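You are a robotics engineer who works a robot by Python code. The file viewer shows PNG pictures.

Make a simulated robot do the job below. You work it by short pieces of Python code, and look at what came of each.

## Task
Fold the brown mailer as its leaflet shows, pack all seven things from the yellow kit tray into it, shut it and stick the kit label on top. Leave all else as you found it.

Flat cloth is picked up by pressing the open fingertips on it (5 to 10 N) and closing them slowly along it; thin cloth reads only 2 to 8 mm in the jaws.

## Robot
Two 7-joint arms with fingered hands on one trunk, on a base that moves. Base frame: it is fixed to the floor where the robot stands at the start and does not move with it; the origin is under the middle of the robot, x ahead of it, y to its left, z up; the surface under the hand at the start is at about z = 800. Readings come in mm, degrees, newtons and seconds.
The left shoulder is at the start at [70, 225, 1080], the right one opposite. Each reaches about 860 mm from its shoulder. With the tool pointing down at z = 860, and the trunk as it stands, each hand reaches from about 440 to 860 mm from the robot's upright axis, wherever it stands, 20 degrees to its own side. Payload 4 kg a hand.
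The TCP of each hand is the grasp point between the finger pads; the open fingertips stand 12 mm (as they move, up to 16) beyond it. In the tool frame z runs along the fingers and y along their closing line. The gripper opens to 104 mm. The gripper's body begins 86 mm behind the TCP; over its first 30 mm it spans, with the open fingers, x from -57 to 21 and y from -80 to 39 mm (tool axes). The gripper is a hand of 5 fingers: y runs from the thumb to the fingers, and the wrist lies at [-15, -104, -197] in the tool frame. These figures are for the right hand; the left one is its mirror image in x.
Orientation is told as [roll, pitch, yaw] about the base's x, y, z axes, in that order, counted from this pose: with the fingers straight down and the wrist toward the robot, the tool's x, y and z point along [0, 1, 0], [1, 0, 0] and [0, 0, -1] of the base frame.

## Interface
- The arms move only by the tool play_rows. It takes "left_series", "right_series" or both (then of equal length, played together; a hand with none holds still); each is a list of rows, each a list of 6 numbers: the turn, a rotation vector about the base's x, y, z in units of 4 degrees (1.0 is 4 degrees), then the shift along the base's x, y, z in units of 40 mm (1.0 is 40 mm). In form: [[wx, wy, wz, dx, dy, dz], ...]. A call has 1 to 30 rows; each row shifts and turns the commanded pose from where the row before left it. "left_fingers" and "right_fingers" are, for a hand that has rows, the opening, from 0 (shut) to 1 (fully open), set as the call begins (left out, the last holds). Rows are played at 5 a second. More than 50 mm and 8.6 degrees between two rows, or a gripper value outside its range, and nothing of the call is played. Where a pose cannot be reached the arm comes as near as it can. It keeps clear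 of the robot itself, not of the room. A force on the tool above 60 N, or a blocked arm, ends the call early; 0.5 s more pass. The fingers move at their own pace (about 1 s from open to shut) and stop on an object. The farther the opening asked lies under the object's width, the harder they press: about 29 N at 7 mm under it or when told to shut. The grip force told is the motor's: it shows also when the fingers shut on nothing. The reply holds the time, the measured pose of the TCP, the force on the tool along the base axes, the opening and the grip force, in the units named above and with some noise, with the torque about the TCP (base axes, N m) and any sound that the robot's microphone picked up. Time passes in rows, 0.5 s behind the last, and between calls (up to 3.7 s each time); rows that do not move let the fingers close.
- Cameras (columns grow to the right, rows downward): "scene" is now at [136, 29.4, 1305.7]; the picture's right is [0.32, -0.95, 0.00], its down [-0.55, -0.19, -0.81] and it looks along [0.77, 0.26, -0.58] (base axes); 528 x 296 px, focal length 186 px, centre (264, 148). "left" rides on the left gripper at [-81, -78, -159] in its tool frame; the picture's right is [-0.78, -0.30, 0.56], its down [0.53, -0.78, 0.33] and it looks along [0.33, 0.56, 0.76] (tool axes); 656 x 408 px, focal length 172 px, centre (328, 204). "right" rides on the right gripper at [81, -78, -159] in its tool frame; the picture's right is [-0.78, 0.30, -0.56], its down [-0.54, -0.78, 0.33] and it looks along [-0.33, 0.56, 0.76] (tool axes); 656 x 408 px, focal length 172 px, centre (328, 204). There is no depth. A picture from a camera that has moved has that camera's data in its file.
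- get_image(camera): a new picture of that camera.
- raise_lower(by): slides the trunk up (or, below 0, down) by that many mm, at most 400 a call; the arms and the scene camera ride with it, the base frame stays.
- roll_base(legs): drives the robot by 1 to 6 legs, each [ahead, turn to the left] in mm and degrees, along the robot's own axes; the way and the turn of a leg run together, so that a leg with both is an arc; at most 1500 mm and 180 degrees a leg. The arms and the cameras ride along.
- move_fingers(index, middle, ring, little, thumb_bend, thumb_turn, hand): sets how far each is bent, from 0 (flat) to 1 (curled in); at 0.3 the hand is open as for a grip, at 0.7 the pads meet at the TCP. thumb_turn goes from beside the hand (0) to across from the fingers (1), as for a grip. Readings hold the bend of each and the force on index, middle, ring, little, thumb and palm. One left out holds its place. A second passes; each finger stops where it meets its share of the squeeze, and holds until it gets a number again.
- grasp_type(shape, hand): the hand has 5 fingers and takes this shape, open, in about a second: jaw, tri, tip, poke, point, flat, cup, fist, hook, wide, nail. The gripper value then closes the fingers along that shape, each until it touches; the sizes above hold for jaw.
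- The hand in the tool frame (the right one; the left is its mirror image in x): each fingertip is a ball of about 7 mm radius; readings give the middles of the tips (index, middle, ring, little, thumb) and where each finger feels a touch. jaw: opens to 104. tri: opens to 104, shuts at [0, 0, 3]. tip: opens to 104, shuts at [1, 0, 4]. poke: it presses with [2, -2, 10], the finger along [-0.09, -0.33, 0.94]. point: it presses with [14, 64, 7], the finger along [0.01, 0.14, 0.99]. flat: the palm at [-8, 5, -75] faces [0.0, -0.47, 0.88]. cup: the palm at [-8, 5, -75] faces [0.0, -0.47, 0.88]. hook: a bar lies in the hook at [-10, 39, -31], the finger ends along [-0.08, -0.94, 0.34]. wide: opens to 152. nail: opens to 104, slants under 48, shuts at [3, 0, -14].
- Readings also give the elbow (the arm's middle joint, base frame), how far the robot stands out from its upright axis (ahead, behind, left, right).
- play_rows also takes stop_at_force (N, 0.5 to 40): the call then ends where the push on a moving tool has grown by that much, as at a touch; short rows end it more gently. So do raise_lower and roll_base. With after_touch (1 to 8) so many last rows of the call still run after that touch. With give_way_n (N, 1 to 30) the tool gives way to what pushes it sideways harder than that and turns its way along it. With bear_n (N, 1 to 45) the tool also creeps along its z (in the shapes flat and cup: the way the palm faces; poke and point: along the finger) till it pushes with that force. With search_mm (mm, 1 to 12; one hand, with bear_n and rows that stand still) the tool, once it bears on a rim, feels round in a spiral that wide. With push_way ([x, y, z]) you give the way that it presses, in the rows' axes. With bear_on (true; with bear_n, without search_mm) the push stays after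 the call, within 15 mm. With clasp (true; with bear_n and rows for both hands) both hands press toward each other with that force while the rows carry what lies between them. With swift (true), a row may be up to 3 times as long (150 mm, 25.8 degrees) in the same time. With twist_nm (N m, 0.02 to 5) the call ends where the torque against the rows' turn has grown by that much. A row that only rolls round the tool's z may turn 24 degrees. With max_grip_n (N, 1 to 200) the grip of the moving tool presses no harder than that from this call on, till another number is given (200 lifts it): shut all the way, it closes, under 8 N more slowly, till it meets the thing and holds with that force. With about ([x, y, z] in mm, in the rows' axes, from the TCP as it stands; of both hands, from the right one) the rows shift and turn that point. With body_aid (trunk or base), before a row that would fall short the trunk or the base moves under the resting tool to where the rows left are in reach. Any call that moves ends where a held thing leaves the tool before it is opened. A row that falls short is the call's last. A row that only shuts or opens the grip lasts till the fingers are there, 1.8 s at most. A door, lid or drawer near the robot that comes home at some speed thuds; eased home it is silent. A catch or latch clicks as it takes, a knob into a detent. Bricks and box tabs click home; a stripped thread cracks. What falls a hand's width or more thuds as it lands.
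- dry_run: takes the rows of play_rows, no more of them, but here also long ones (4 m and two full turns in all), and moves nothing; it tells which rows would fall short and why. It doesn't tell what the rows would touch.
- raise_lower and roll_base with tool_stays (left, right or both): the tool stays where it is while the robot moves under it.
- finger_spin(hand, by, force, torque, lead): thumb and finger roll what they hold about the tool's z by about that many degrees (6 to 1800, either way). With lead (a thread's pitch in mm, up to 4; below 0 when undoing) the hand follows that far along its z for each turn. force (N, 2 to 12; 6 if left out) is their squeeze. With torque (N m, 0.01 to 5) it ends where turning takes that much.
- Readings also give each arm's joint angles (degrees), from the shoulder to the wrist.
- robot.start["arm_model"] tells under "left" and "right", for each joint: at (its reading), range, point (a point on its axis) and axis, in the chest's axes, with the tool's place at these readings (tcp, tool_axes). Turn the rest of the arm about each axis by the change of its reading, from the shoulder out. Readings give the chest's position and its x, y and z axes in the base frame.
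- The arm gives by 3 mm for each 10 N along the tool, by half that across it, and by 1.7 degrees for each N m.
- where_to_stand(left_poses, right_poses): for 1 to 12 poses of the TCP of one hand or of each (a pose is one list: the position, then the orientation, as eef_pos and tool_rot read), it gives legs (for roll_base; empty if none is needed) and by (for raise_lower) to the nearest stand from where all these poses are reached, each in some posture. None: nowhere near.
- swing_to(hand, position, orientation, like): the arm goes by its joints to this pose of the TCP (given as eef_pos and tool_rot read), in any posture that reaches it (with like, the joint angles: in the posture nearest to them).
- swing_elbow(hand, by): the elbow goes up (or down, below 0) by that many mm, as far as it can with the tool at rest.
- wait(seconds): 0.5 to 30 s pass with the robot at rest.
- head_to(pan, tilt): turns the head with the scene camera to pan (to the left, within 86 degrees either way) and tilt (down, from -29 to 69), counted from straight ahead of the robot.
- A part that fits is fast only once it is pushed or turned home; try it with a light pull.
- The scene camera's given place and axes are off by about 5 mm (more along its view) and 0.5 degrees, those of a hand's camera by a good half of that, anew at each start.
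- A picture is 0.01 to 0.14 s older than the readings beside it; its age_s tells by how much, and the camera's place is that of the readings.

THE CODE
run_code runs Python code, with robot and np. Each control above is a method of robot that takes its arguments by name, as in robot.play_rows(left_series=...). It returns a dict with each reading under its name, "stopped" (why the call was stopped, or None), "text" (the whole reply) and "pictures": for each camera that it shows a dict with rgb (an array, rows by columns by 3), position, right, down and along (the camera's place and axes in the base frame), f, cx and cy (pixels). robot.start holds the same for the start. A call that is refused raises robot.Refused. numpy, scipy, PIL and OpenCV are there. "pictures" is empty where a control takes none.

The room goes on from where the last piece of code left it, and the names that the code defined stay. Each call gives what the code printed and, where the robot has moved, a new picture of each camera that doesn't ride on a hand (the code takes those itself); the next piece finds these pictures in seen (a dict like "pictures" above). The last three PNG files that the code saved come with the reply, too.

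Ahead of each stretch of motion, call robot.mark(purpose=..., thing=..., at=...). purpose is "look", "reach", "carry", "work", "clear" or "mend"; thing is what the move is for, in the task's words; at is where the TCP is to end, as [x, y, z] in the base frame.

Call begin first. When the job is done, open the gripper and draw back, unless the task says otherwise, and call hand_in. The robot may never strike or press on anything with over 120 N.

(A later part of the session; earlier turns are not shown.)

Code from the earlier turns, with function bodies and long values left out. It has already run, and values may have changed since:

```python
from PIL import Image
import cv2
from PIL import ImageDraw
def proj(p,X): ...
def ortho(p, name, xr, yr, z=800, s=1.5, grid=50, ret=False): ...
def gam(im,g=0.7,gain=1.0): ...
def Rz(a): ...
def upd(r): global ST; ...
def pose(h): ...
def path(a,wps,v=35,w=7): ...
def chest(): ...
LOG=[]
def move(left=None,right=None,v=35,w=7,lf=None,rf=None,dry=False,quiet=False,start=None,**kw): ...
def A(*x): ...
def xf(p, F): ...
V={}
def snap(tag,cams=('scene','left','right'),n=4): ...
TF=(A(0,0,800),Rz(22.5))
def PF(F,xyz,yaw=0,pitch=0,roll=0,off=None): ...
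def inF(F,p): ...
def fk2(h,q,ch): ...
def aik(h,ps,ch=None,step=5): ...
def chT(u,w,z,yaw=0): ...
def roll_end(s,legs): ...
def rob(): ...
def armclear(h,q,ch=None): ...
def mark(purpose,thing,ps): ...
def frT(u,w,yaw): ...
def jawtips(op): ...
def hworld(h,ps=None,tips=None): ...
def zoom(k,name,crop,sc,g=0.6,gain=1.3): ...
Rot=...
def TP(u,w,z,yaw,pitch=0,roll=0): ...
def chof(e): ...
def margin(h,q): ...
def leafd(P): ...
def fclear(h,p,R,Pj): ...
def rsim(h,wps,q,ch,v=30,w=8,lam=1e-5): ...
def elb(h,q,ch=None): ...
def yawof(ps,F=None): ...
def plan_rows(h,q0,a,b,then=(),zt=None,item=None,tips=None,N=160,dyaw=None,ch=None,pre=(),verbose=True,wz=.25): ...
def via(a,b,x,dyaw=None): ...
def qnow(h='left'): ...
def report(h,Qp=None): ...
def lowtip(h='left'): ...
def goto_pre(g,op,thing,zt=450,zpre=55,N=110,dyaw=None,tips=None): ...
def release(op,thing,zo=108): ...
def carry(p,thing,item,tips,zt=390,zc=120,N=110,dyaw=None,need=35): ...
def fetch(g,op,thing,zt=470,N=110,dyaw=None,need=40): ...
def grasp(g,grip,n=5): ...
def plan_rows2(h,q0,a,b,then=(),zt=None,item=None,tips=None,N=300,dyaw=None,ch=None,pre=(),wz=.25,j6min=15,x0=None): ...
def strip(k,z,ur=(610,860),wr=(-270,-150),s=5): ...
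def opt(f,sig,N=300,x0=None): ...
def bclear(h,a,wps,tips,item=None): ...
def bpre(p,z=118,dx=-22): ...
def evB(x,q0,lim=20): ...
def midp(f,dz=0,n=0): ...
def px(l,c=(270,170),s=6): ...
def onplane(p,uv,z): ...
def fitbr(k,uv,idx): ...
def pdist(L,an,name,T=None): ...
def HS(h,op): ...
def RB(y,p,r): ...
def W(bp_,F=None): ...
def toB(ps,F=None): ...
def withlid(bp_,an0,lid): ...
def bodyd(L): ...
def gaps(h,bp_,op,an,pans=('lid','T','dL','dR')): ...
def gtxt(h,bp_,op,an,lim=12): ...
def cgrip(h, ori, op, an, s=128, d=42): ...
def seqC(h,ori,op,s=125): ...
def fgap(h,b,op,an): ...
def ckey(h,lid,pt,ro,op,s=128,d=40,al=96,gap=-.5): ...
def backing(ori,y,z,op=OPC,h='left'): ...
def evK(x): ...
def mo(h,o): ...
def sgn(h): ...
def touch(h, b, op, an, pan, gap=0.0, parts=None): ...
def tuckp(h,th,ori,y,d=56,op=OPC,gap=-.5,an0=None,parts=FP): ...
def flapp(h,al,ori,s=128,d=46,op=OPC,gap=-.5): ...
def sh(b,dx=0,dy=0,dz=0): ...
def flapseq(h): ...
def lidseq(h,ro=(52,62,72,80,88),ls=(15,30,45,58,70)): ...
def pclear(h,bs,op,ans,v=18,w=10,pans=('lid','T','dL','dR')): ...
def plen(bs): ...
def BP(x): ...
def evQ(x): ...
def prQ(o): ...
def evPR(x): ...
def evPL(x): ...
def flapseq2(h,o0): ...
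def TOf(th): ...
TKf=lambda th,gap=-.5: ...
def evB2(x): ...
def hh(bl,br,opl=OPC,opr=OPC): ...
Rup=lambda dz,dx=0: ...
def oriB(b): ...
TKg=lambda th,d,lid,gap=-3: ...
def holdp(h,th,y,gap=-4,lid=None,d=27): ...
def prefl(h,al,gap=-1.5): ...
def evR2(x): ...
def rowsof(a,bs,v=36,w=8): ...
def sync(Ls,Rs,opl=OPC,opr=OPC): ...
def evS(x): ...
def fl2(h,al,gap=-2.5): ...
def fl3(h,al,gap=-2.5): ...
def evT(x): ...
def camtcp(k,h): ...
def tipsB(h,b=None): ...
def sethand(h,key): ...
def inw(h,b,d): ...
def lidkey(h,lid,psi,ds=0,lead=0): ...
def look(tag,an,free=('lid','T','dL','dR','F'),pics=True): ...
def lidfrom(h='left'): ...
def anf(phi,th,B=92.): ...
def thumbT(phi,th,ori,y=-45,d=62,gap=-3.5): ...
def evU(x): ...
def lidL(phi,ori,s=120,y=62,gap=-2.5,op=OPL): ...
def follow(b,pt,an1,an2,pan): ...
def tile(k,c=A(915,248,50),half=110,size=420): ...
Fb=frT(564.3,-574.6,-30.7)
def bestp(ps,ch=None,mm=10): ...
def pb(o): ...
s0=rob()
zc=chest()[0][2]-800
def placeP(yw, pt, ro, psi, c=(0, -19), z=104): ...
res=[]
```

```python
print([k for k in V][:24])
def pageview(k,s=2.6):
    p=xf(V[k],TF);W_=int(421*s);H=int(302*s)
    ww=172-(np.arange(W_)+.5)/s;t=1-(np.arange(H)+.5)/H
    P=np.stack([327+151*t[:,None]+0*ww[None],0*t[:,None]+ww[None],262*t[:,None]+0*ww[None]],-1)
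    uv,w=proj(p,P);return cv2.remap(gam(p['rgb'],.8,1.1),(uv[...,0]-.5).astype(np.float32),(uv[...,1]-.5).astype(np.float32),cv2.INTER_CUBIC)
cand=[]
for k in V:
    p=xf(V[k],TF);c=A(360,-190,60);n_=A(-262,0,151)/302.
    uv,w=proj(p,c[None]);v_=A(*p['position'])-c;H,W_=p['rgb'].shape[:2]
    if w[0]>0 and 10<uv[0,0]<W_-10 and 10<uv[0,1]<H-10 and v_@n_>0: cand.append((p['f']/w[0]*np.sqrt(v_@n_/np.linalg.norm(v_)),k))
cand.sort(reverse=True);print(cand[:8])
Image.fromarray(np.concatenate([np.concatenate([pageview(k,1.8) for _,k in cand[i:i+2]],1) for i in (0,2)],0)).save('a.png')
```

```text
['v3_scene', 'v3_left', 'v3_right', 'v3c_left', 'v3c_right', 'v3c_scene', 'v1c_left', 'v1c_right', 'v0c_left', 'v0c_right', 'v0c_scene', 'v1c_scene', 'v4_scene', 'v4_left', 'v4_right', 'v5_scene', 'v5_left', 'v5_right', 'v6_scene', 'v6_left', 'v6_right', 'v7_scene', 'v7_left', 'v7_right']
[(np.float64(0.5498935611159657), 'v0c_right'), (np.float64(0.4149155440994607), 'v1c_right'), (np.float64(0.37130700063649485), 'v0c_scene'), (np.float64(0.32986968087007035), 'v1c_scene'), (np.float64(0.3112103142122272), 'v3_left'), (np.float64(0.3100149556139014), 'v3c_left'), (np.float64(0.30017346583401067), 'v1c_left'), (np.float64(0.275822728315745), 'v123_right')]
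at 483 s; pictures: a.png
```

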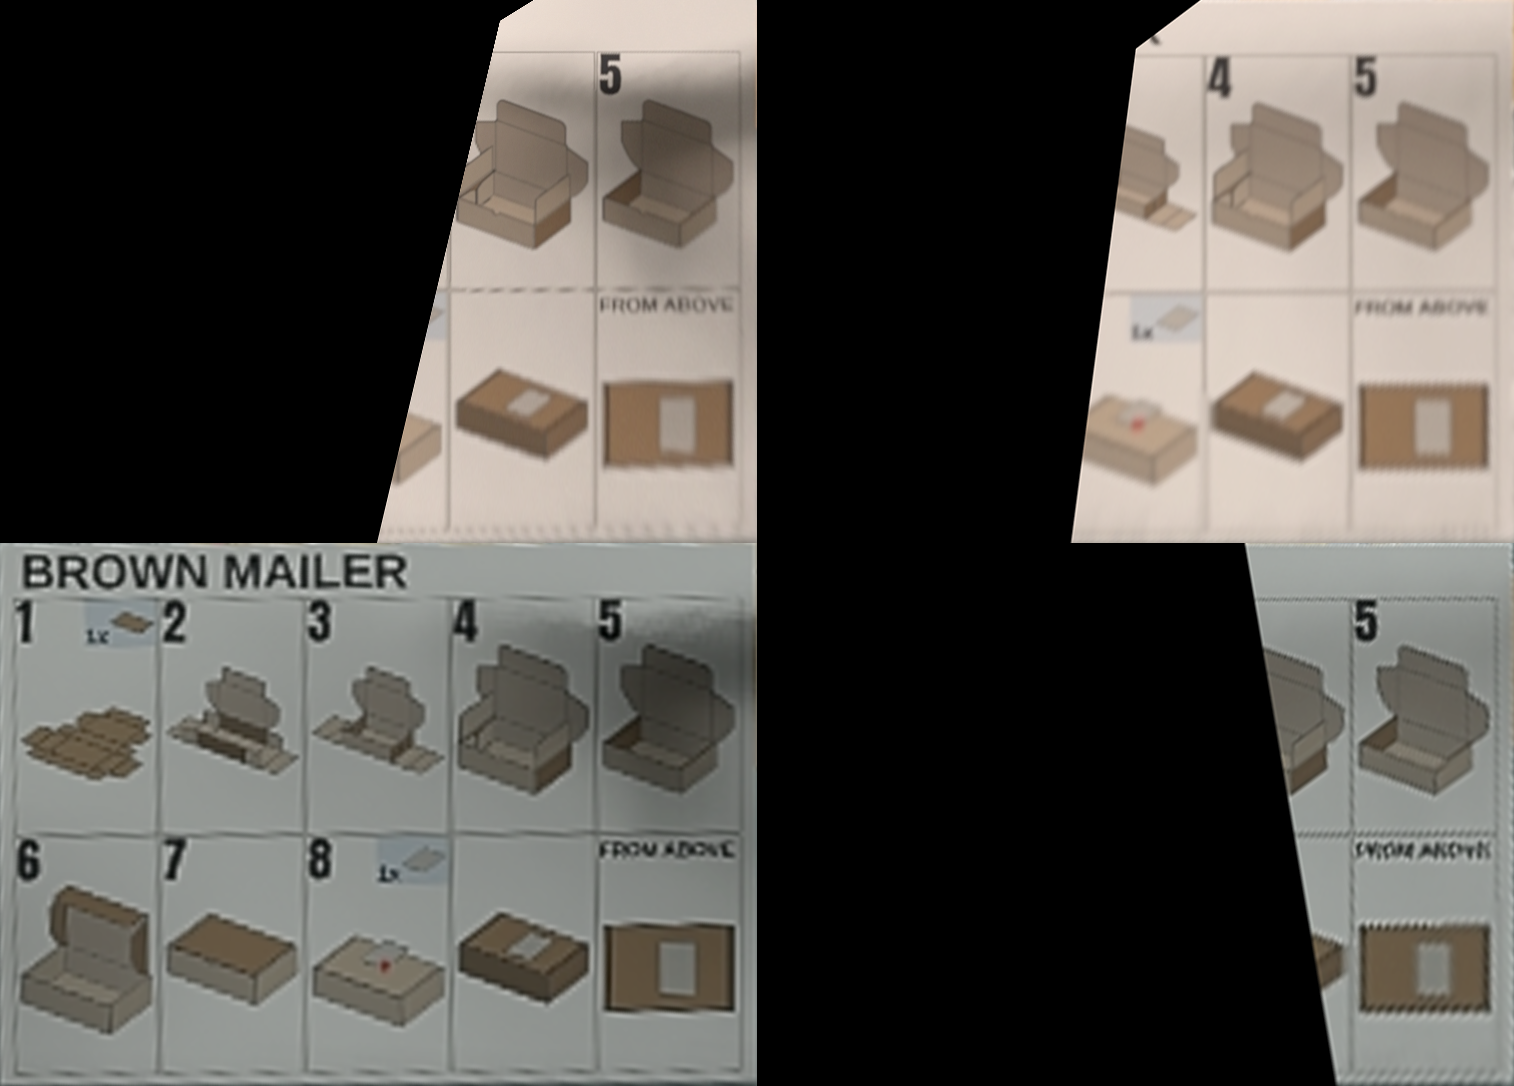

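```python
print('side pinch')
for d,dz in ((0,-100),(0,-150),(90,-50),(90,-100)):
    s=roll_end(s0,[(d,0)]);ch=chT(s[0],s[1],zc+dz,s[2])
    for psi in (70,85):
        a_=bestp(TP(879,222,75,psi,-52,0),ch);b_=bestp(PF(Fb,(46,7,106),psi-180,-55,0),ch)
        print(d,dz,psi,'\n     pick',[pb(o_) for o_ in a_[:1]],'\n     place',[pb(o_) for o_ in b_[:1]])
print('turned box')
piv=A(-22,64.7)
def turned(t,piv=piv):
    c=piv+Rz(t)[:2,:2]@(-piv);p=inF(TF,Fb[0]+Fb[1]@A(c[0],c[1],0));return frT(p[0],p[1],-30.7+t)
for t in (-45,-60,-75,-90):
    F2=turned(t);print(t,np.round(inF(TF,F2[0])))
    for pt in (-52,-62):
        for o_ in bestp(PF(F2,(-48,-19,105),30,pt,0))[:2]: print('    ',pt,pb(o_))
```

```text
side pinch
0 -100 70 
     pick ['[ 35  68 -93  59  17 -90 147] mg 25 leaf 100 el [620  65 370] wr [790  21 114]'] 
     place []
0 -100 85 
     pick ['[  49   58 -115   41   42  -89  143] mg 26 leaf 100 el [648   5 354] wr [845   4 114]'] 
     place ['[  58   24 -101   51   14   63   47] mg 39 leaf 82 el [ 651 -192  319] wr [ 749 -421  134]']
0 -150 70 
     pick ['[  61   75 -123   71   24  -92  149] mg 23 leaf 89 el [633  73 377] wr [790  21 114]'] 
     place ['[  70   15 -121   40   25   82   52] mg 26 leaf 62 el [ 654 -252  317] wr [ 788 -463  134]']
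0 -150 85 
     pick ['[  61   67 -121   56   39  -95  143] mg 20 leaf 81 el [652  36 355] wr [845   4 114]'] 
     place ['[  69   28 -113   63   27   59   44] mg 34 leaf 69 el [ 678 -184  321] wr [ 749 -421  134]']
90 -50 70 
     pick ['[-15  56 -21  58 -19 -85 137] mg 30 leaf 78 el [585  52 345] wr [790  21 114]'] 
     place ['[  33   16  -48   48  133  -83 -114] mg 31 leaf 77 el [ 638 -230  272] wr [ 788 -463  134]']
90 -50 85 
     pick ['[ -1  48 -13  43 -24 -89 128] mg 26 leaf 74 el [605   3 311] wr [845   4 114]'] 
     place ['[ 27  27 -56  66 -32  60  61] mg 50 leaf 79 el [ 642 -163  271] wr [ 749 -421  134]']
90 -100 70 
     pick ['[ 46  15 123  71 -52  25   0] mg 24 leaf 82 el [ 682 -230  261] wr [790  21 114]'] 
     place ['[ 41  27 -67  62 -28  71  66] mg 44 leaf 83 el [ 685 -199  260] wr [ 788 -463  134]']
90 -100 85 
     pick ['[ 48  19 120  59 -13  37 -39] mg 27 leaf 91 el [ 694 -216  272] wr [845   4 114]'] 
     place ['[ 33  34 -66  77 -22  51  62] mg 57 leaf 77 el [ 677 -144  254] wr [ 749 -421  134]']
turned box
-45 [ 521. -545.    0.]
     -52 [ -23    0  -33   88 -137  -34  129] mg 23 leaf 34 el [275 -64 276] wr [ 348 -335  144]
     -52 [-23   0 -33  88  43  34 -51] mg 23 leaf 34 el [275 -64 276] wr [ 348 -335  144]
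     -62 [-24  -8 -24  77  12  45 -26] mg 15 leaf 27 el [252 -94 280] wr [ 346 -333  105]
     -62 [-21  -2 -31  77  26  47 -35] mg 21 leaf 21 el [279 -80 272] wr [ 346 -333  105]
-60 [ 513. -529.    0.]
     -52 [-28   0 -19  93 -15  23   5] mg 23 leaf -22 el [260 -44 286] wr [ 401 -282  144]
     -52 [-26   6 -26  93  10  22 -15] mg 29 leaf -26 el [292 -25 281] wr [ 401 -282  144]
     -62 [  29   25 -115   83   97   85  -50] mg 30 leaf -34 el [ 563 -116  314] wr [ 399 -279  105]
     -62 [  29   25 -115   83  -83  -85  130] mg 30 leaf -34 el [ 563 -116  314] wr [ 399 -279  105]
-75 [ 510. -511.    0.]
     -52 [  37   37 -117   94   93   65  -45] mg 30 leaf -4 el [612 -76 360] wr [ 465 -243  144]
     -52 [  28   39 -104   94   87   58  -45] mg 43 leaf -4 el [591 -46 348] wr [ 465 -243  144]
     -62 [  33   33 -115   84   83   74  -37] mg 32 leaf 11 el [592 -83 340] wr [ 464 -240  105]
     -62 [  33   33 -115   84  -97  -74  143] mg 29 leaf 11 el [592 -83 340] wr [ 464 -240  105]
-90 [ 512. -494.    0.]
     -52 [  41   43 -117   90   73   55  -25] mg 30 leaf -1 el [632 -57 389] wr [ 537 -223  144]
     -52 [  32   45 -104   90   64   49  -22] mg 43 leaf -1 el [611 -29 375] wr [ 537 -223  144]
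     -62 [  37   39 -115   80   66   68  -19] mg 32 leaf 11 el [614 -68 365] wr [ 537 -220  105]
     -62 [  29   41 -103   80   57   62  -15] mg 44 leaf 11 el [596 -43 354] wr [ 537 -220  105]
at 483 s; pictures: none, as the robot has not moved
```

```python
cand=[]
for k in V:
    st=V[k].get('st',{})
    if 'chest position' not in st or k.endswith('scene'): continue
    ch=chof(st);p=V[k];P=np.array([ch[0]+ch[1]@A(60,0,z) for z in (-300,-200,-100)]);uv,w=proj(p,P);H,W_=p['rgb'].shape[:2]
    ok=(w>0)&(uv[:,0]>5)&(uv[:,0]<W_-5)&(uv[:,1]>5)&(uv[:,1]<H-5)
    if ok.sum()>=1: cand.append((int(ok.sum()),k,np.round(uv[0]).tolist(),np.round((A(*p['position'])-ch[0])@ch[1]).tolist()))
cand.sort(reverse=True)
for c in cand[:14]: print(c)
def chestview(k):
    p=V[k];ch=chof(p['st']);I_=Image.fromarray(gam(p['rgb'],.7,1.1));d=ImageDraw.Draw(I_)
    for x in (0,100):
        for z in (-400,-300,-200,-100,0):
            uv,w=proj(p,np.array([ch[0]+ch[1]@A(x,y,z) for y in (-150,0,150)]))
            if (w>0).all(): d.line([tuple(u) for u in uv],fill=(0,255,255) if x==0 else (255,0,0));d.text(tuple(uv[1]),str(z),fill=(255,255,0))
    d.text((4,4),k,fill=(255,0,0));return np.array(I_)
ks=[c[1] for c in cand[:4]]
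if len(ks)==4: Image.fromarray(np.concatenate([np.concatenate([chestview(k) for k in ks[i:i+2]],1) for i in (0,2)],0)).save('a.png')
print(sorted(set((tuple(np.round(np.array(r['robot x, y, heading'])/[20,20,5])*[20,20,5]),round(r['chest position'][2]/20)*20) for r in LOG if 'chest position' in r)))
```

```text
(2, 'v48_left', [581.0, 109.0], [508.0, 264.0, -215.0])
(1, 'v9_right', [377.0, 371.0], [559.0, -472.0, -315.0])
(1, 'v8_right', [466.0, 398.0], [657.0, -369.0, -309.0])
(1, 'v57_right', [102.0, 32.0], [374.0, -341.0, -220.0])
(1, 'v56_right', [113.0, 45.0], [342.0, -415.0, -246.0])
(1, 'v49_left', [608.0, 9.0], [436.0, 241.0, -248.0])
(1, 'v46_left', [618.0, 31.0], [512.0, 203.0, -167.0])
(1, 'v17_right', [21.0, 238.0], [320.0, -336.0, -280.0])
[((np.float64(0.0), np.float64(-0.0), np.float64(0.0)), 1080), ((np.float64(0.0), np.float64(-0.0), np.float64(0.0)), 1240), ((np.float64(0.0), np.float64(-0.0), np.float64(0.0)), 1260), ((np.float64(260.0), np.float64(-160.0), np.float64(-15.0)), 1380), ((np.float64(280.0), np.float64(-480.0), np.float64(15.0)), 1260), ((np.float64(300.0), np.float64(-660.0), np.float64(20.0)), 1200), ((np.float64(300.0), np.float64(-660.0), np.float64(20.0)), 1220), ((np.float64(300.0), np.float64(-660.0), np.float64(20.0)), 1260), ((np.float64(300.0), np.float64(-660.0), np.float64(20.0)), 1380)]
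at 483 s; pictures: a.png
```

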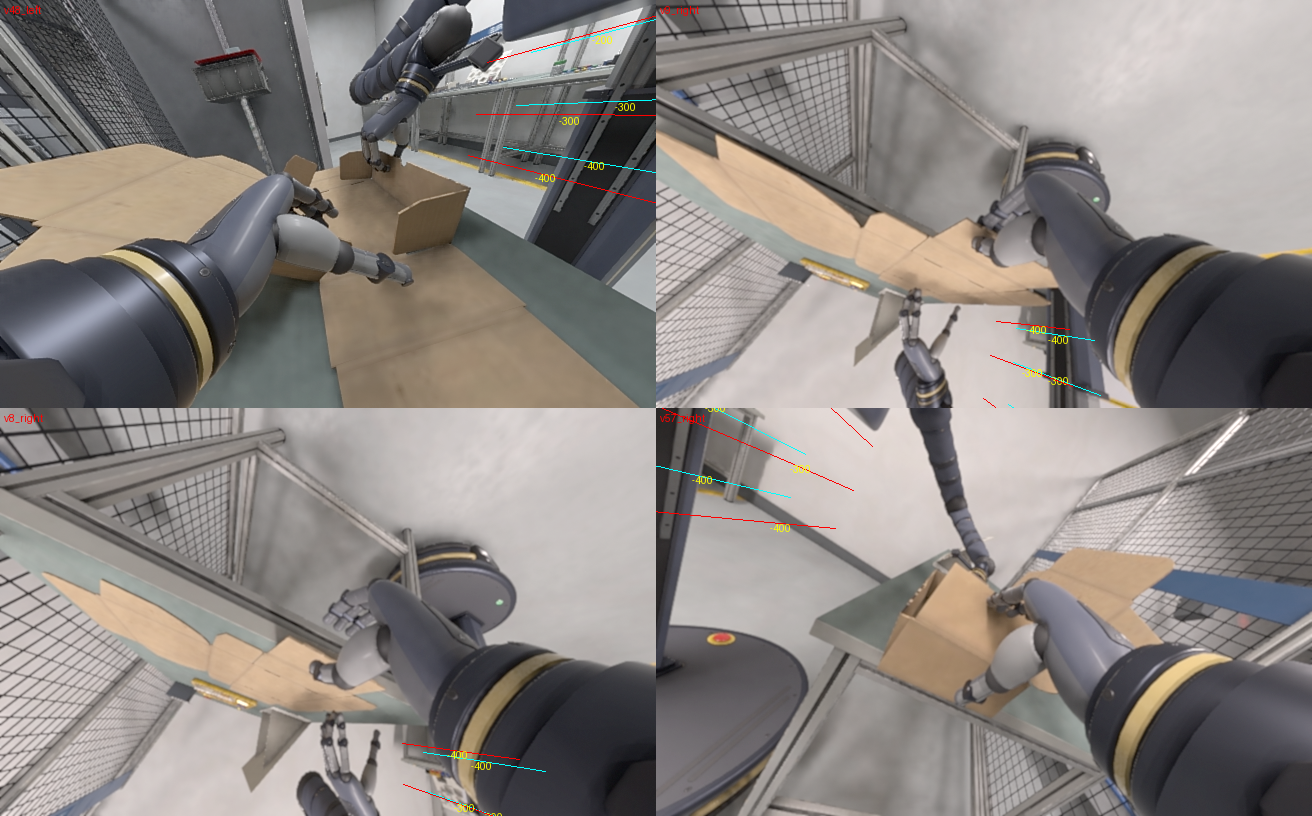

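```python
def ot(k,z,xr=(840,1020),yr=(160,330),s=3.2):
    ortho(xf(V[k],TF),'t.png',xr,yr,z=z,s=s,grid=20);I_=Image.open('t.png').convert('RGB');ImageDraw.Draw(I_).text((30,14),k+str(np.round(xf(V[k],TF)['position'])),fill=(255,0,0));return gam(np.array(I_),.8,1.1)
Image.fromarray(np.concatenate([np.concatenate([ot(k,74) for k in ks_],1) for ks_ in (('v0c_left','v1c_left','v0c_scene'),('v102_scene','v111_right','v106_right'))],0)).save('a.png')
```

```text
at 483 s; pictures: t.png, a.png
```

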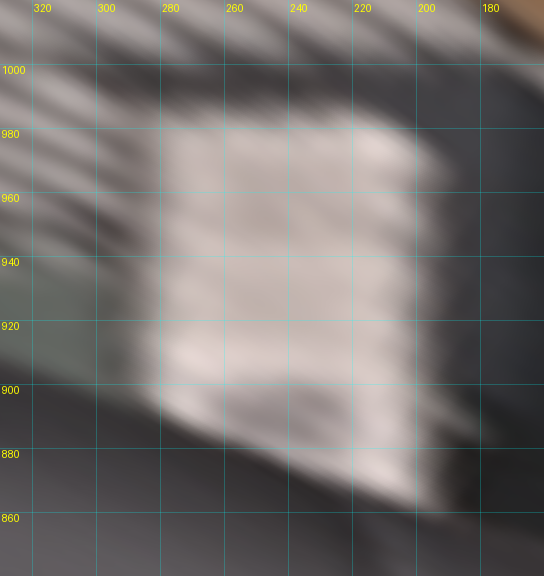

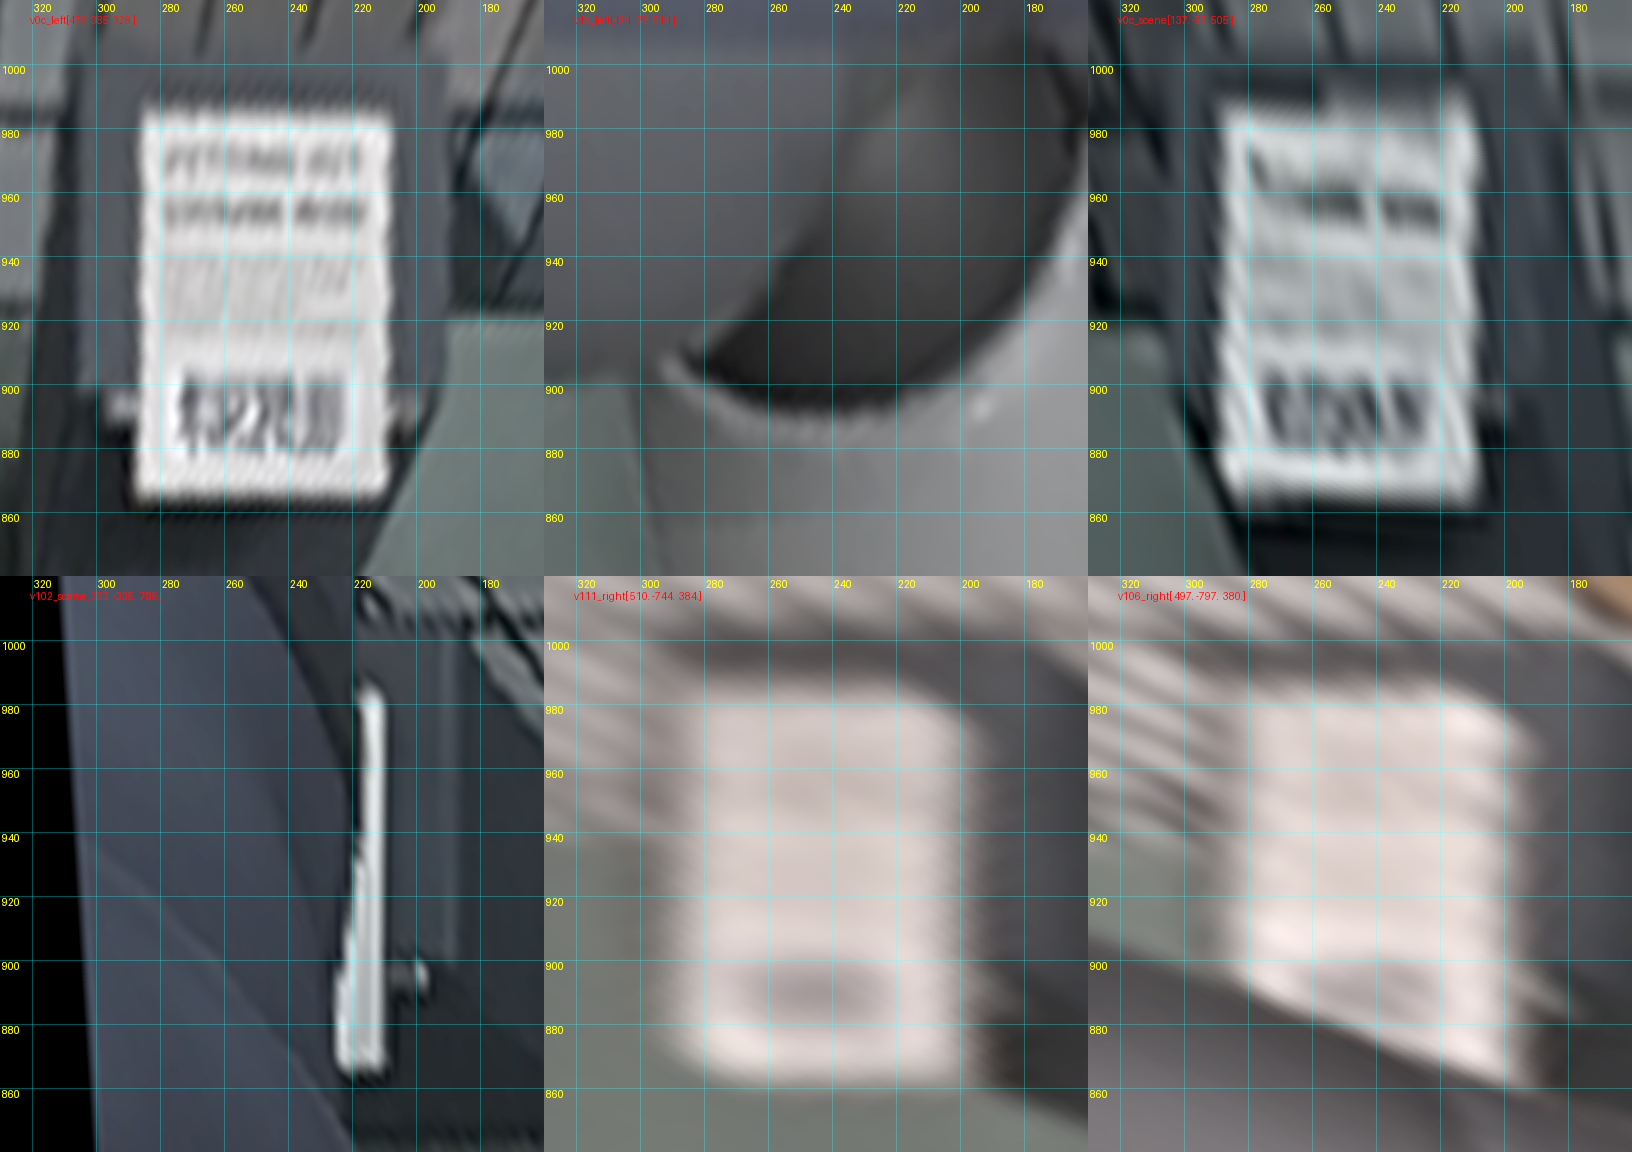

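```python
import inspect
print(ST['text'])
snap('v124')
zoom('v124_scene','a.png',(0,0,528,296),2.5)
zoom('v124_left','b.png',(0,0,656,408),2)
zoom('v124_right','c.png',(0,0,656,408),2)
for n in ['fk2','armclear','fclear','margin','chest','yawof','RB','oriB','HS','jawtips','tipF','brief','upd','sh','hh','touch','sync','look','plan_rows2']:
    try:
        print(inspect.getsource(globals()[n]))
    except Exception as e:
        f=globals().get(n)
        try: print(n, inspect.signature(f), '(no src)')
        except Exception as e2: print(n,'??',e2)
```

```text
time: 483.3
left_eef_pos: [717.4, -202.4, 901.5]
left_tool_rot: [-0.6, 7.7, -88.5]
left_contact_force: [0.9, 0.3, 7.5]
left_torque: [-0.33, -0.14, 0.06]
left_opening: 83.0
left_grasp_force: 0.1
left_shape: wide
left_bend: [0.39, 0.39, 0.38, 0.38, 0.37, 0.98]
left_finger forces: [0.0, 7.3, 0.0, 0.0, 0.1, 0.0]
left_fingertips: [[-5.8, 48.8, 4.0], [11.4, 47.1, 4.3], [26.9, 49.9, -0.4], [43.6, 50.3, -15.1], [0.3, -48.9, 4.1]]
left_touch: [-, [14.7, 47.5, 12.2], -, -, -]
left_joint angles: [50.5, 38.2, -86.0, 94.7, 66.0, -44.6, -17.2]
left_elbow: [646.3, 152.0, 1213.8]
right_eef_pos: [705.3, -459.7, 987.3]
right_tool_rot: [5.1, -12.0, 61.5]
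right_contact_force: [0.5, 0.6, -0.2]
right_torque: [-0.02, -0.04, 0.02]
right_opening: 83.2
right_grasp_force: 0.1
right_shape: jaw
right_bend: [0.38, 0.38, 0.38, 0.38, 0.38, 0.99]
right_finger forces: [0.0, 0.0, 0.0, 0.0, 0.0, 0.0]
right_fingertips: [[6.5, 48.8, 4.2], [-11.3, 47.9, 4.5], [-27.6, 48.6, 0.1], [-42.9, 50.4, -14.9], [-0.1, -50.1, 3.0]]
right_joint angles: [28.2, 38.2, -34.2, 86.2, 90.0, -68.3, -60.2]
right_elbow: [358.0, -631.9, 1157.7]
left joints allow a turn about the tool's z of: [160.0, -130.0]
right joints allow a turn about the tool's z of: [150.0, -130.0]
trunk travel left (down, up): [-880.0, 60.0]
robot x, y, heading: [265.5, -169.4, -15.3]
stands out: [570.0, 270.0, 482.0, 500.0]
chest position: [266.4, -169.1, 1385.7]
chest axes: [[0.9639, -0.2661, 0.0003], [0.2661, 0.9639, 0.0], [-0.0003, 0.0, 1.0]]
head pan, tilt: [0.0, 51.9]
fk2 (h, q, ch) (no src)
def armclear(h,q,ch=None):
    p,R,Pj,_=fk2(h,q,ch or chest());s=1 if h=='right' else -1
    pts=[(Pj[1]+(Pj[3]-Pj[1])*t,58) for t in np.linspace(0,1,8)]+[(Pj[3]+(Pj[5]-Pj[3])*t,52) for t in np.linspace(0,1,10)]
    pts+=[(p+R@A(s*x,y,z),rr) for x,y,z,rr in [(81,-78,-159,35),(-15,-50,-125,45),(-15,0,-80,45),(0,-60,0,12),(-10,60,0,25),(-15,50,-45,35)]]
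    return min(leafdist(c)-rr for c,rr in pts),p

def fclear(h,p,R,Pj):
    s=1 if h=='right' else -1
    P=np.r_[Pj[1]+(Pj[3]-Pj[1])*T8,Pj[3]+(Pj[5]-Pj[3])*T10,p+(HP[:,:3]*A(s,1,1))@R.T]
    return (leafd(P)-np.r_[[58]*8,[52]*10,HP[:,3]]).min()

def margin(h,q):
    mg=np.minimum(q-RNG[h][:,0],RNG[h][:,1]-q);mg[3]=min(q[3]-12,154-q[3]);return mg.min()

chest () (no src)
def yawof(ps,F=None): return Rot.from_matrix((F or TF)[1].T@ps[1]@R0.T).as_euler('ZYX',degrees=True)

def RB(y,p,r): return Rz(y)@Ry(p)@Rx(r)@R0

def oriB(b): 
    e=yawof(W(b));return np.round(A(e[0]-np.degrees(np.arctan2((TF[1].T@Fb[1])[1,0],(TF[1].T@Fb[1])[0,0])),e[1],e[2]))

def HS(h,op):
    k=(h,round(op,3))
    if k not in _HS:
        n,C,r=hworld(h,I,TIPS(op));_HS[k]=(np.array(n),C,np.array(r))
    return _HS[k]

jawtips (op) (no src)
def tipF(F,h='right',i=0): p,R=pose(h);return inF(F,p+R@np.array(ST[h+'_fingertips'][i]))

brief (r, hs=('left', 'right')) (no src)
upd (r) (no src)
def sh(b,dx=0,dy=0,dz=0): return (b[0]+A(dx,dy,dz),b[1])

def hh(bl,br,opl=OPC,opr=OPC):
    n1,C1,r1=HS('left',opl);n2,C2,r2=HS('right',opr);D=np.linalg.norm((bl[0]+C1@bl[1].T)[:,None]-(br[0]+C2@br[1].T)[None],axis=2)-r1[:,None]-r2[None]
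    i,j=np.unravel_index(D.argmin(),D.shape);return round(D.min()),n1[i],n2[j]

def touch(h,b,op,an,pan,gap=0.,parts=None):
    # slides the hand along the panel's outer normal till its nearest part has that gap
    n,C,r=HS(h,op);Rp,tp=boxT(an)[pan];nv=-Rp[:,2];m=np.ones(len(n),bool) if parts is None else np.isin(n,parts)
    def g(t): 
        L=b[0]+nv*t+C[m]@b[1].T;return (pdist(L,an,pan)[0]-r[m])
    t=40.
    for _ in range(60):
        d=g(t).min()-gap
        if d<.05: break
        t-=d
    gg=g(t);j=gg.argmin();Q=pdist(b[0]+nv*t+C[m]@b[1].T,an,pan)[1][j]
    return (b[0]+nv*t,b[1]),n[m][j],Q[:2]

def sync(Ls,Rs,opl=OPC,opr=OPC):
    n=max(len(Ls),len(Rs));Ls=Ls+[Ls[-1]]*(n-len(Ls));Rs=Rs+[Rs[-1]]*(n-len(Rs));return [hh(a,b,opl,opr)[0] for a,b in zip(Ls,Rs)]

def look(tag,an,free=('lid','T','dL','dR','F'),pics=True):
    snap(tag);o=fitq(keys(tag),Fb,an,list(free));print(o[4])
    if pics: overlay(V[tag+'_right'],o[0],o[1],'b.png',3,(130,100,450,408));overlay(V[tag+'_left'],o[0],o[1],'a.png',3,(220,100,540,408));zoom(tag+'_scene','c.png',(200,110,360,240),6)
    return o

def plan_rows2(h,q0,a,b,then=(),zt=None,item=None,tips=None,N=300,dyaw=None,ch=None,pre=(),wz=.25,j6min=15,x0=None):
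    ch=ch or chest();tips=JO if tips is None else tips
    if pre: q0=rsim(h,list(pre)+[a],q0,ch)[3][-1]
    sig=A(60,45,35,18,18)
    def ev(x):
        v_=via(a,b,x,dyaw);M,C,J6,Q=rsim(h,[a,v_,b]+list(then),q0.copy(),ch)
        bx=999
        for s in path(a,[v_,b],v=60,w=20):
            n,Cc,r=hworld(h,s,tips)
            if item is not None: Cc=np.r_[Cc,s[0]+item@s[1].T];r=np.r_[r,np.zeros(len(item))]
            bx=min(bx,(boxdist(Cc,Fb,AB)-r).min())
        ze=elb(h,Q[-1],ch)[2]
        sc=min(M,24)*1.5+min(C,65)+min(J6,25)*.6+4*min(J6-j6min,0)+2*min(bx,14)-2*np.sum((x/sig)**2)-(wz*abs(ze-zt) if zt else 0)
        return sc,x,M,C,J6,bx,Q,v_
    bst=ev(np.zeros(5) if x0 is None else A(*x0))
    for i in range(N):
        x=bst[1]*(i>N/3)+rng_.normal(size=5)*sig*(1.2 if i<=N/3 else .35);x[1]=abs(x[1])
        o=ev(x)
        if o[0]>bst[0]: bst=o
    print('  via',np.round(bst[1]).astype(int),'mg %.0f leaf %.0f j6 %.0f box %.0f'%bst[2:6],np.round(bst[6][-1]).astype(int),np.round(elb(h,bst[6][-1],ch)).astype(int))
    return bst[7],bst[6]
at 483 s; pictures: a.png, b.png, c.png
```

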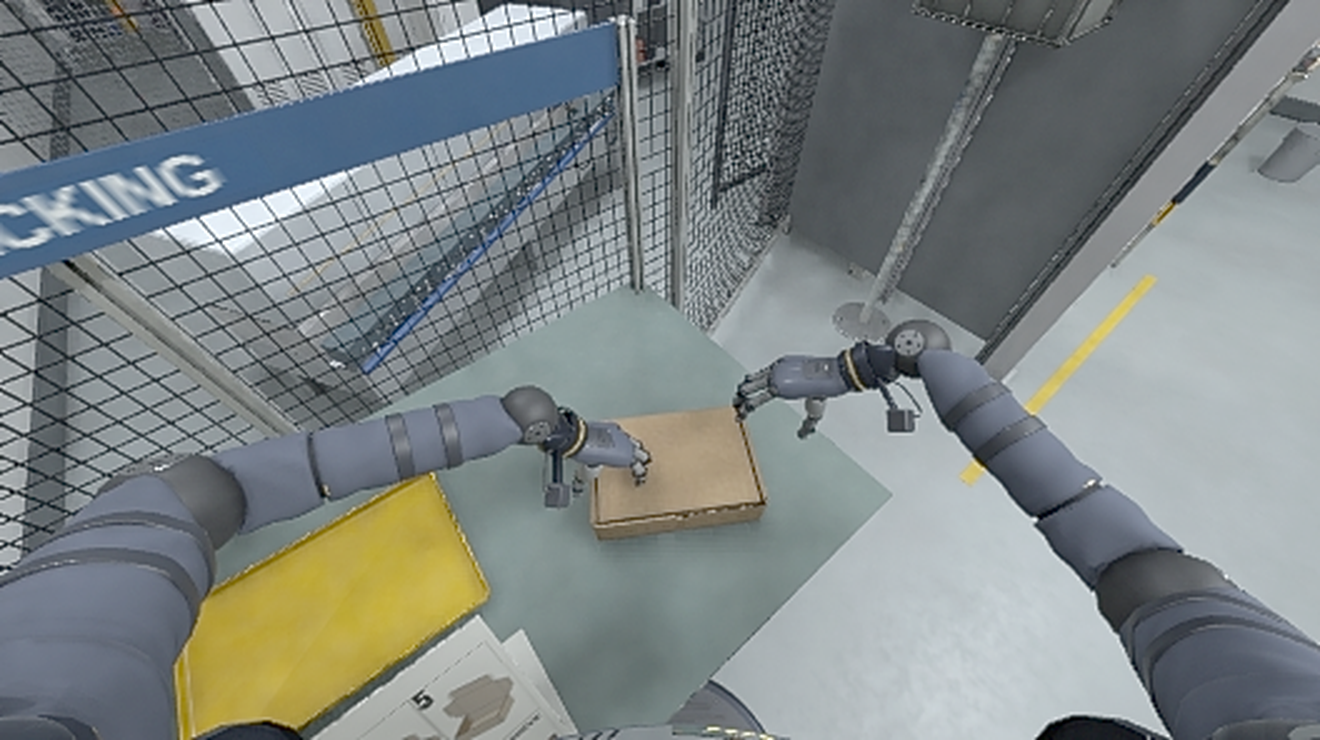

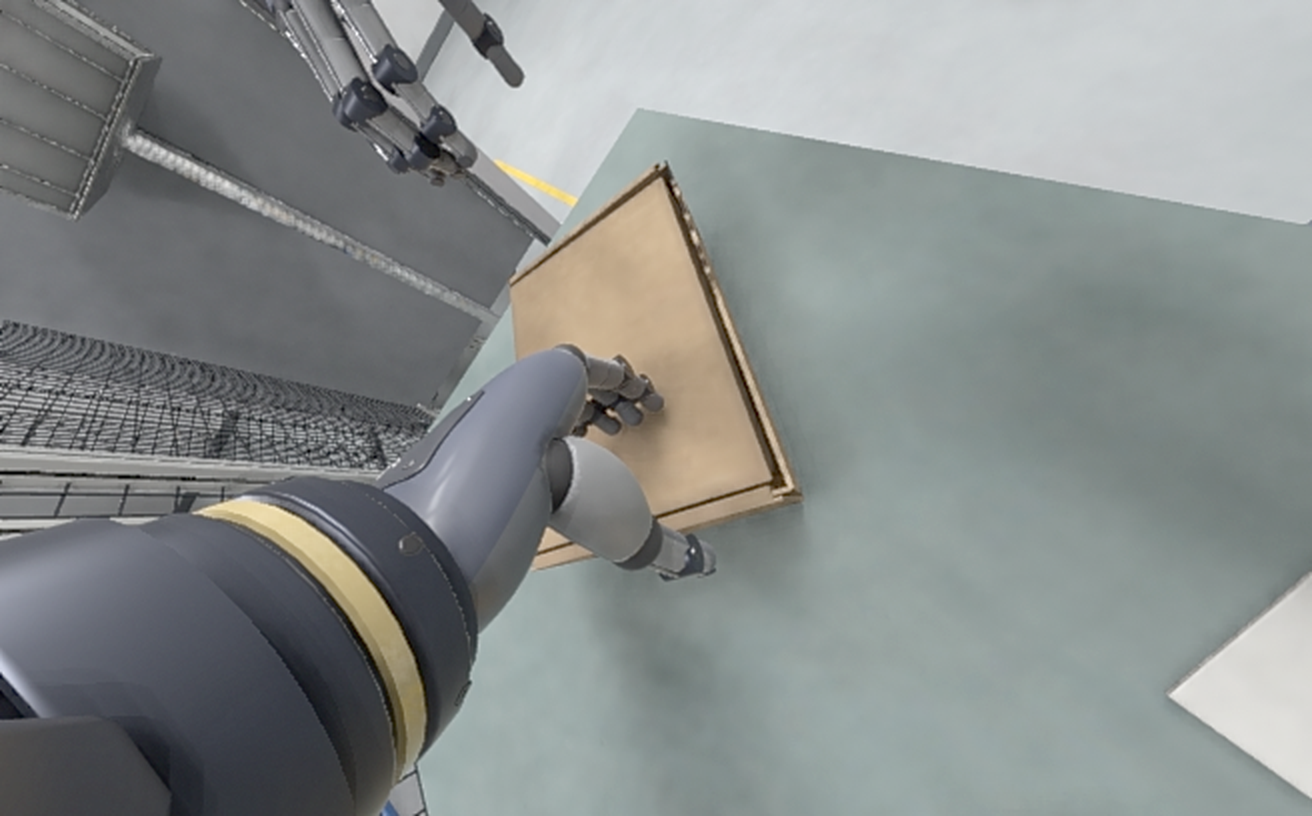

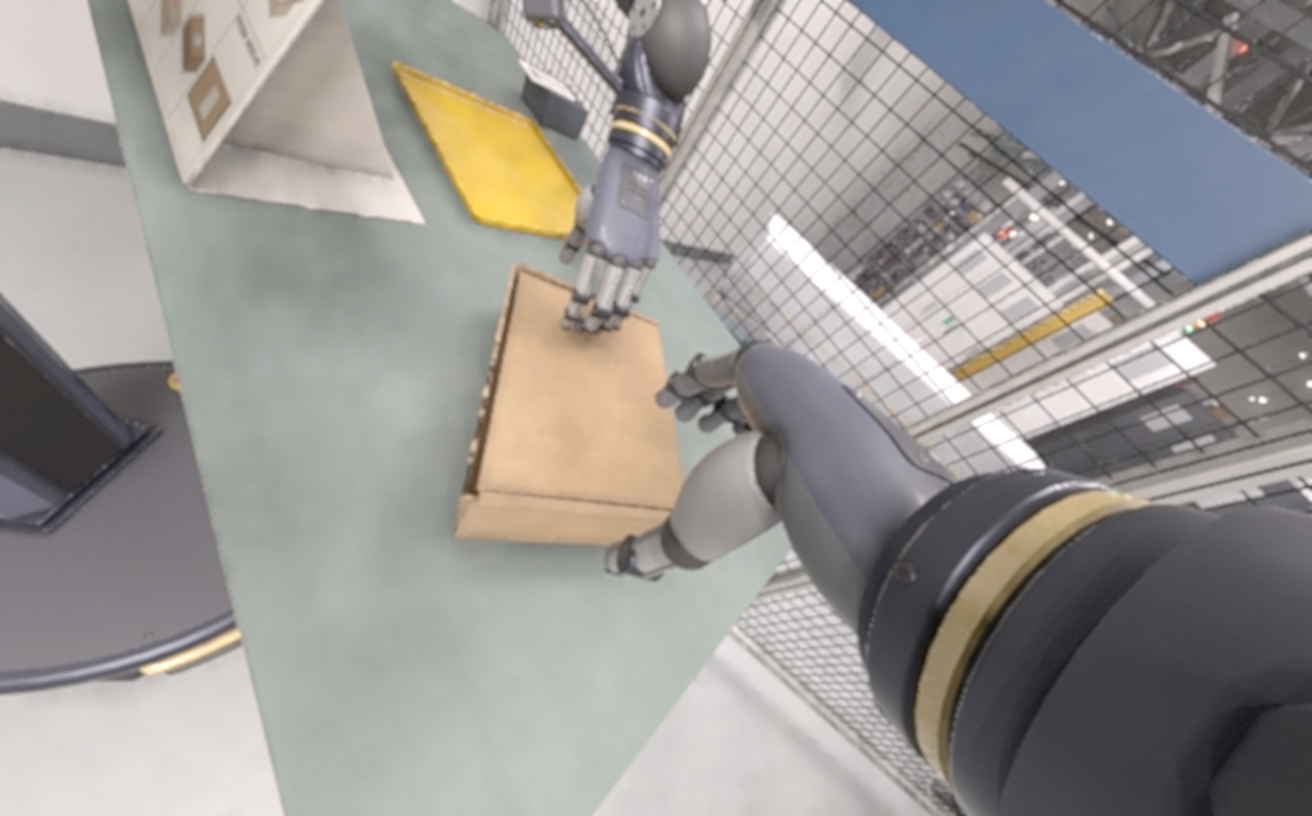

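```python
ch0=chest();print(inF(TF,ch0[0]))
DZ=-110
ch1=(ch0[0]+A(0,0,DZ),ch0[1])
def hold(h,ps,q,cha,chb,n=10):
    for t in np.linspace(0,1,n+1)[1:]:
        c=(cha[0]+(chb[0]-cha[0])*t,cha[1])
        for _ in range(3):
            p,R,Pj,Ax=fk2(h,q,c);Pj=np.array(Pj);Ax=np.array(Ax)
            e=np.r_[(ps[0]-p)/1000,Rot.from_matrix(ps[1]@R.T).as_rotvec()]
            J=np.r_[np.cross(Ax,(p-Pj)/1000).T,Ax.T]
            q=q+np.degrees(J.T@np.linalg.solve(J@J.T+1e-5*np.eye(6),e))
    return q
L0=pose('left');print(inF(TF,L0[0]),yawof(L0))
L1=(L0[0]+TF[1]@A(5,20,55),L0[1])
q1=rsim('left',[L0,L1],qnow('left'),ch0)[3][-1];print(q1.round())
q2=hold('left',L1,q1,ch0,ch1);print(q2.round(),armclear('left',q2,ch1)[0])
qr=hold('right',pose('right'),qnow('right'),ch0,ch1);print('R',qr.round(),margin('right',qr),armclear('right',qr,ch1)[0])
def G(psi,pit,back=0,u=880,w=222,z=75,roll=0):
    g=TP(u,w,z,psi,pit,roll);d=TF[1]@A(np.cos(np.radians(psi)),np.sin(np.radians(psi)),0)
    return (g[0]-d*back,g[1])
for psi in (70,80,90):
  for pit in (-50,-56,-62):
    b=bestp(G(psi,pit),ch1)
    print(psi,pit,[(np.round(x[1]).astype(int).tolist(),round(x[2]),round(x[3])) for x in b[:2]])
```

```text
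[ 181.41 -258.17  585.7 ]
[ 585.34 -461.53  101.5 ] [-111.     7.7   -0.6]
[ 54.  45. -84. 105.  68. -49. -14.]
[ 64.  48. -79. 115.  76. -60.  -9.] 106.2181748483423
R [ 35.  43. -32.  97.  93. -75. -46.] 39.73172747373361 397.933217914173
70 -50 [([36, 72, -93, 63, 18, -89, 146], 26, 101), ([20, 71, -70, 63, 9, -90, 141], 25, 86)]
70 -56 [([34, 68, -93, 58, 15, -93, 147], 22, 90), ([22, 67, -73, 58, 6, -94, 142], 21, 75)]
70 -62 [([42, 62, -111, 52, 22, -94, 152], 20, 87), ([33, 63, -94, 52, 12, -95, 148], 20, 76)]
80 -50 [([53, 65, -117, 53, 37, -89, 146], 26, 106), ([43, 66, -98, 53, 28, -91, 143], 24, 98)]
80 -56 [([48, 61, -114, 47, 34, -92, 147], 23, 93), ([40, 62, -98, 47, 25, -94, 143], 21, 86)]
80 -62 [([48, 54, -125, 38, 42, -92, 149], 22, 83), ([48, 54, -125, 38, -138, 92, -31], 22, 83)]
90 -50 [([52, 58, -117, 38, 47, -89, 140], 26, 95), ([52, 58, -117, 38, -133, 89, -40], 26, 95)]
90 -56 [([43, 52, -102, 28, 35, -92, 136], 16, 74), ([43, 52, -102, 28, -145, 92, -44], 16, 74)]
90 -62 []
at 483 s; pictures: none, as the robot has not moved
```

```python
PSI,PIT=80,-56
Gp=G(PSI,PIT,back=55);G0=G(PSI,PIT)
tj=jawtips(.35)
def envd(h,s,tips):
    n,Cc,r=hworld(h,s,tips);C=(np.array(Cc)-TF[0])@TF[1];r=np.array(r)
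    zt=np.where((C[:,0]>585)&(C[:,0]<876)&(C[:,1]>-245)&(C[:,1]<175),18,0)
    d1=C[:,2]-zt-r
    d2=1051-C[:,0]-r
    lo=A(865,188,0);hi=A(1005,305,76);d3=np.linalg.norm(np.maximum(np.maximum(lo-C,C-hi),0),axis=1)-r
    Cb=(np.array(Cc)-Fb[0])@Fb[1];lo=A(-92,-130,0);hi=A(92,130,87);d4=np.linalg.norm(np.maximum(np.maximum(lo-Cb,Cb-hi),0),axis=1)-r
    return d1.min(),d2.min(),d3.min(),d4.min()
print(np.round(envd('left',Gp,tj)),np.round(envd('left',G0,tj)),np.round(envd('left',L1,tj)))
def mk(x):
    v1=TP(690+x[0],-280+x[1],165+x[2],-45+x[3],-8+x[4],x[5])
    v2=TP(800+x[6],-20+x[7],150+x[8],35+x[9],-38+x[10],x[11])
    return v1,v2
sig=A(50,50,30,15,12,12,40,50,25,15,12,12)
def ev(x):
    v1,v2=mk(x);M,C,J6,Q=rsim('left',[L1,v1,v2,Gp,G0],q2.copy(),ch1)
    e=np.array([envd('left',s,tj) for s in path(L1,[v1,v2,Gp],v=60,w=20)]).min(0)
    sc=min(M,24)*1.5+min(C,85)+min(J6,25)*.6+2*min(e.min(),25)-1.5*np.sum((x/sig)**2)
    return sc,x,M,C,J6,e,Q
import time;t=time.time();b=opt(ev,sig,N=250);print(time.time()-t);print(np.round(b[1]),b[2:6],[q.round().astype(int) for q in b[6]])
```

```text
[ 26. 103.  11. 404.] [ 33.  94.  -8. 456.] [141. 369. 627.  54.]
27.739377737045288
[ 27.  10.   9.  -7.  11. -12.  23.  39.   1. -10.  14. -17.] (np.float64(16.064856817145653), np.float64(89.0701622901525), np.float64(26.737978347738185), array([ 25.99, 103.43,  10.59,  57.22])) [array([ 53,  88, -74, 122,  73, -38,  29]), array([  75,  110, -122,  120,  -16,  -54,  141]), array([  58,   58, -128,   55,   42,  -98,  152]), array([  54,   59, -128,   47,   43,  -90,  150])]
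at 483 s; pictures: none, as the robot has not moved
```

```python
La=(L0[0]+A(0,0,22),L0[1])
mark('clear','mailer lid',L1)
move(left=[La,L1],v=18)
report('left',q1)
snap('v125')
zoom('v125_scene','a.png',(200,130,340,230),7)
zoom('v125_left','b.png',(220,60,480,320),4)
zoom('v125_right','c.png',(190,110,390,310),5)
```

```text
t 484.7 stopped: None
left pos [714.2, -182.0, 953.4] rot [-0.9, 8.3, -88.7] F [0.4, 0.7, -0.7] T [0.01, -0.03, 0.0] open 83.4 grip 0.2 ff [0.0, 0.0, 0.0, 0.1, 0.1, 0.0] elb [648.8, 182.0, 1242.0]
  >> left joints allow a turn about the tool's z of: [170.0, -110.0]
  q [ 55  44 -85 104  68 -49 -14] elb [669 -80 442] leaf 108 pred [ 54  45 -84 105  68 -49 -14] tcp [ 590.2 -441.5  153.4] [-111.2    8.3   -0.9]
at 485 s; pictures: scene, a.png, b.png, c.png
```

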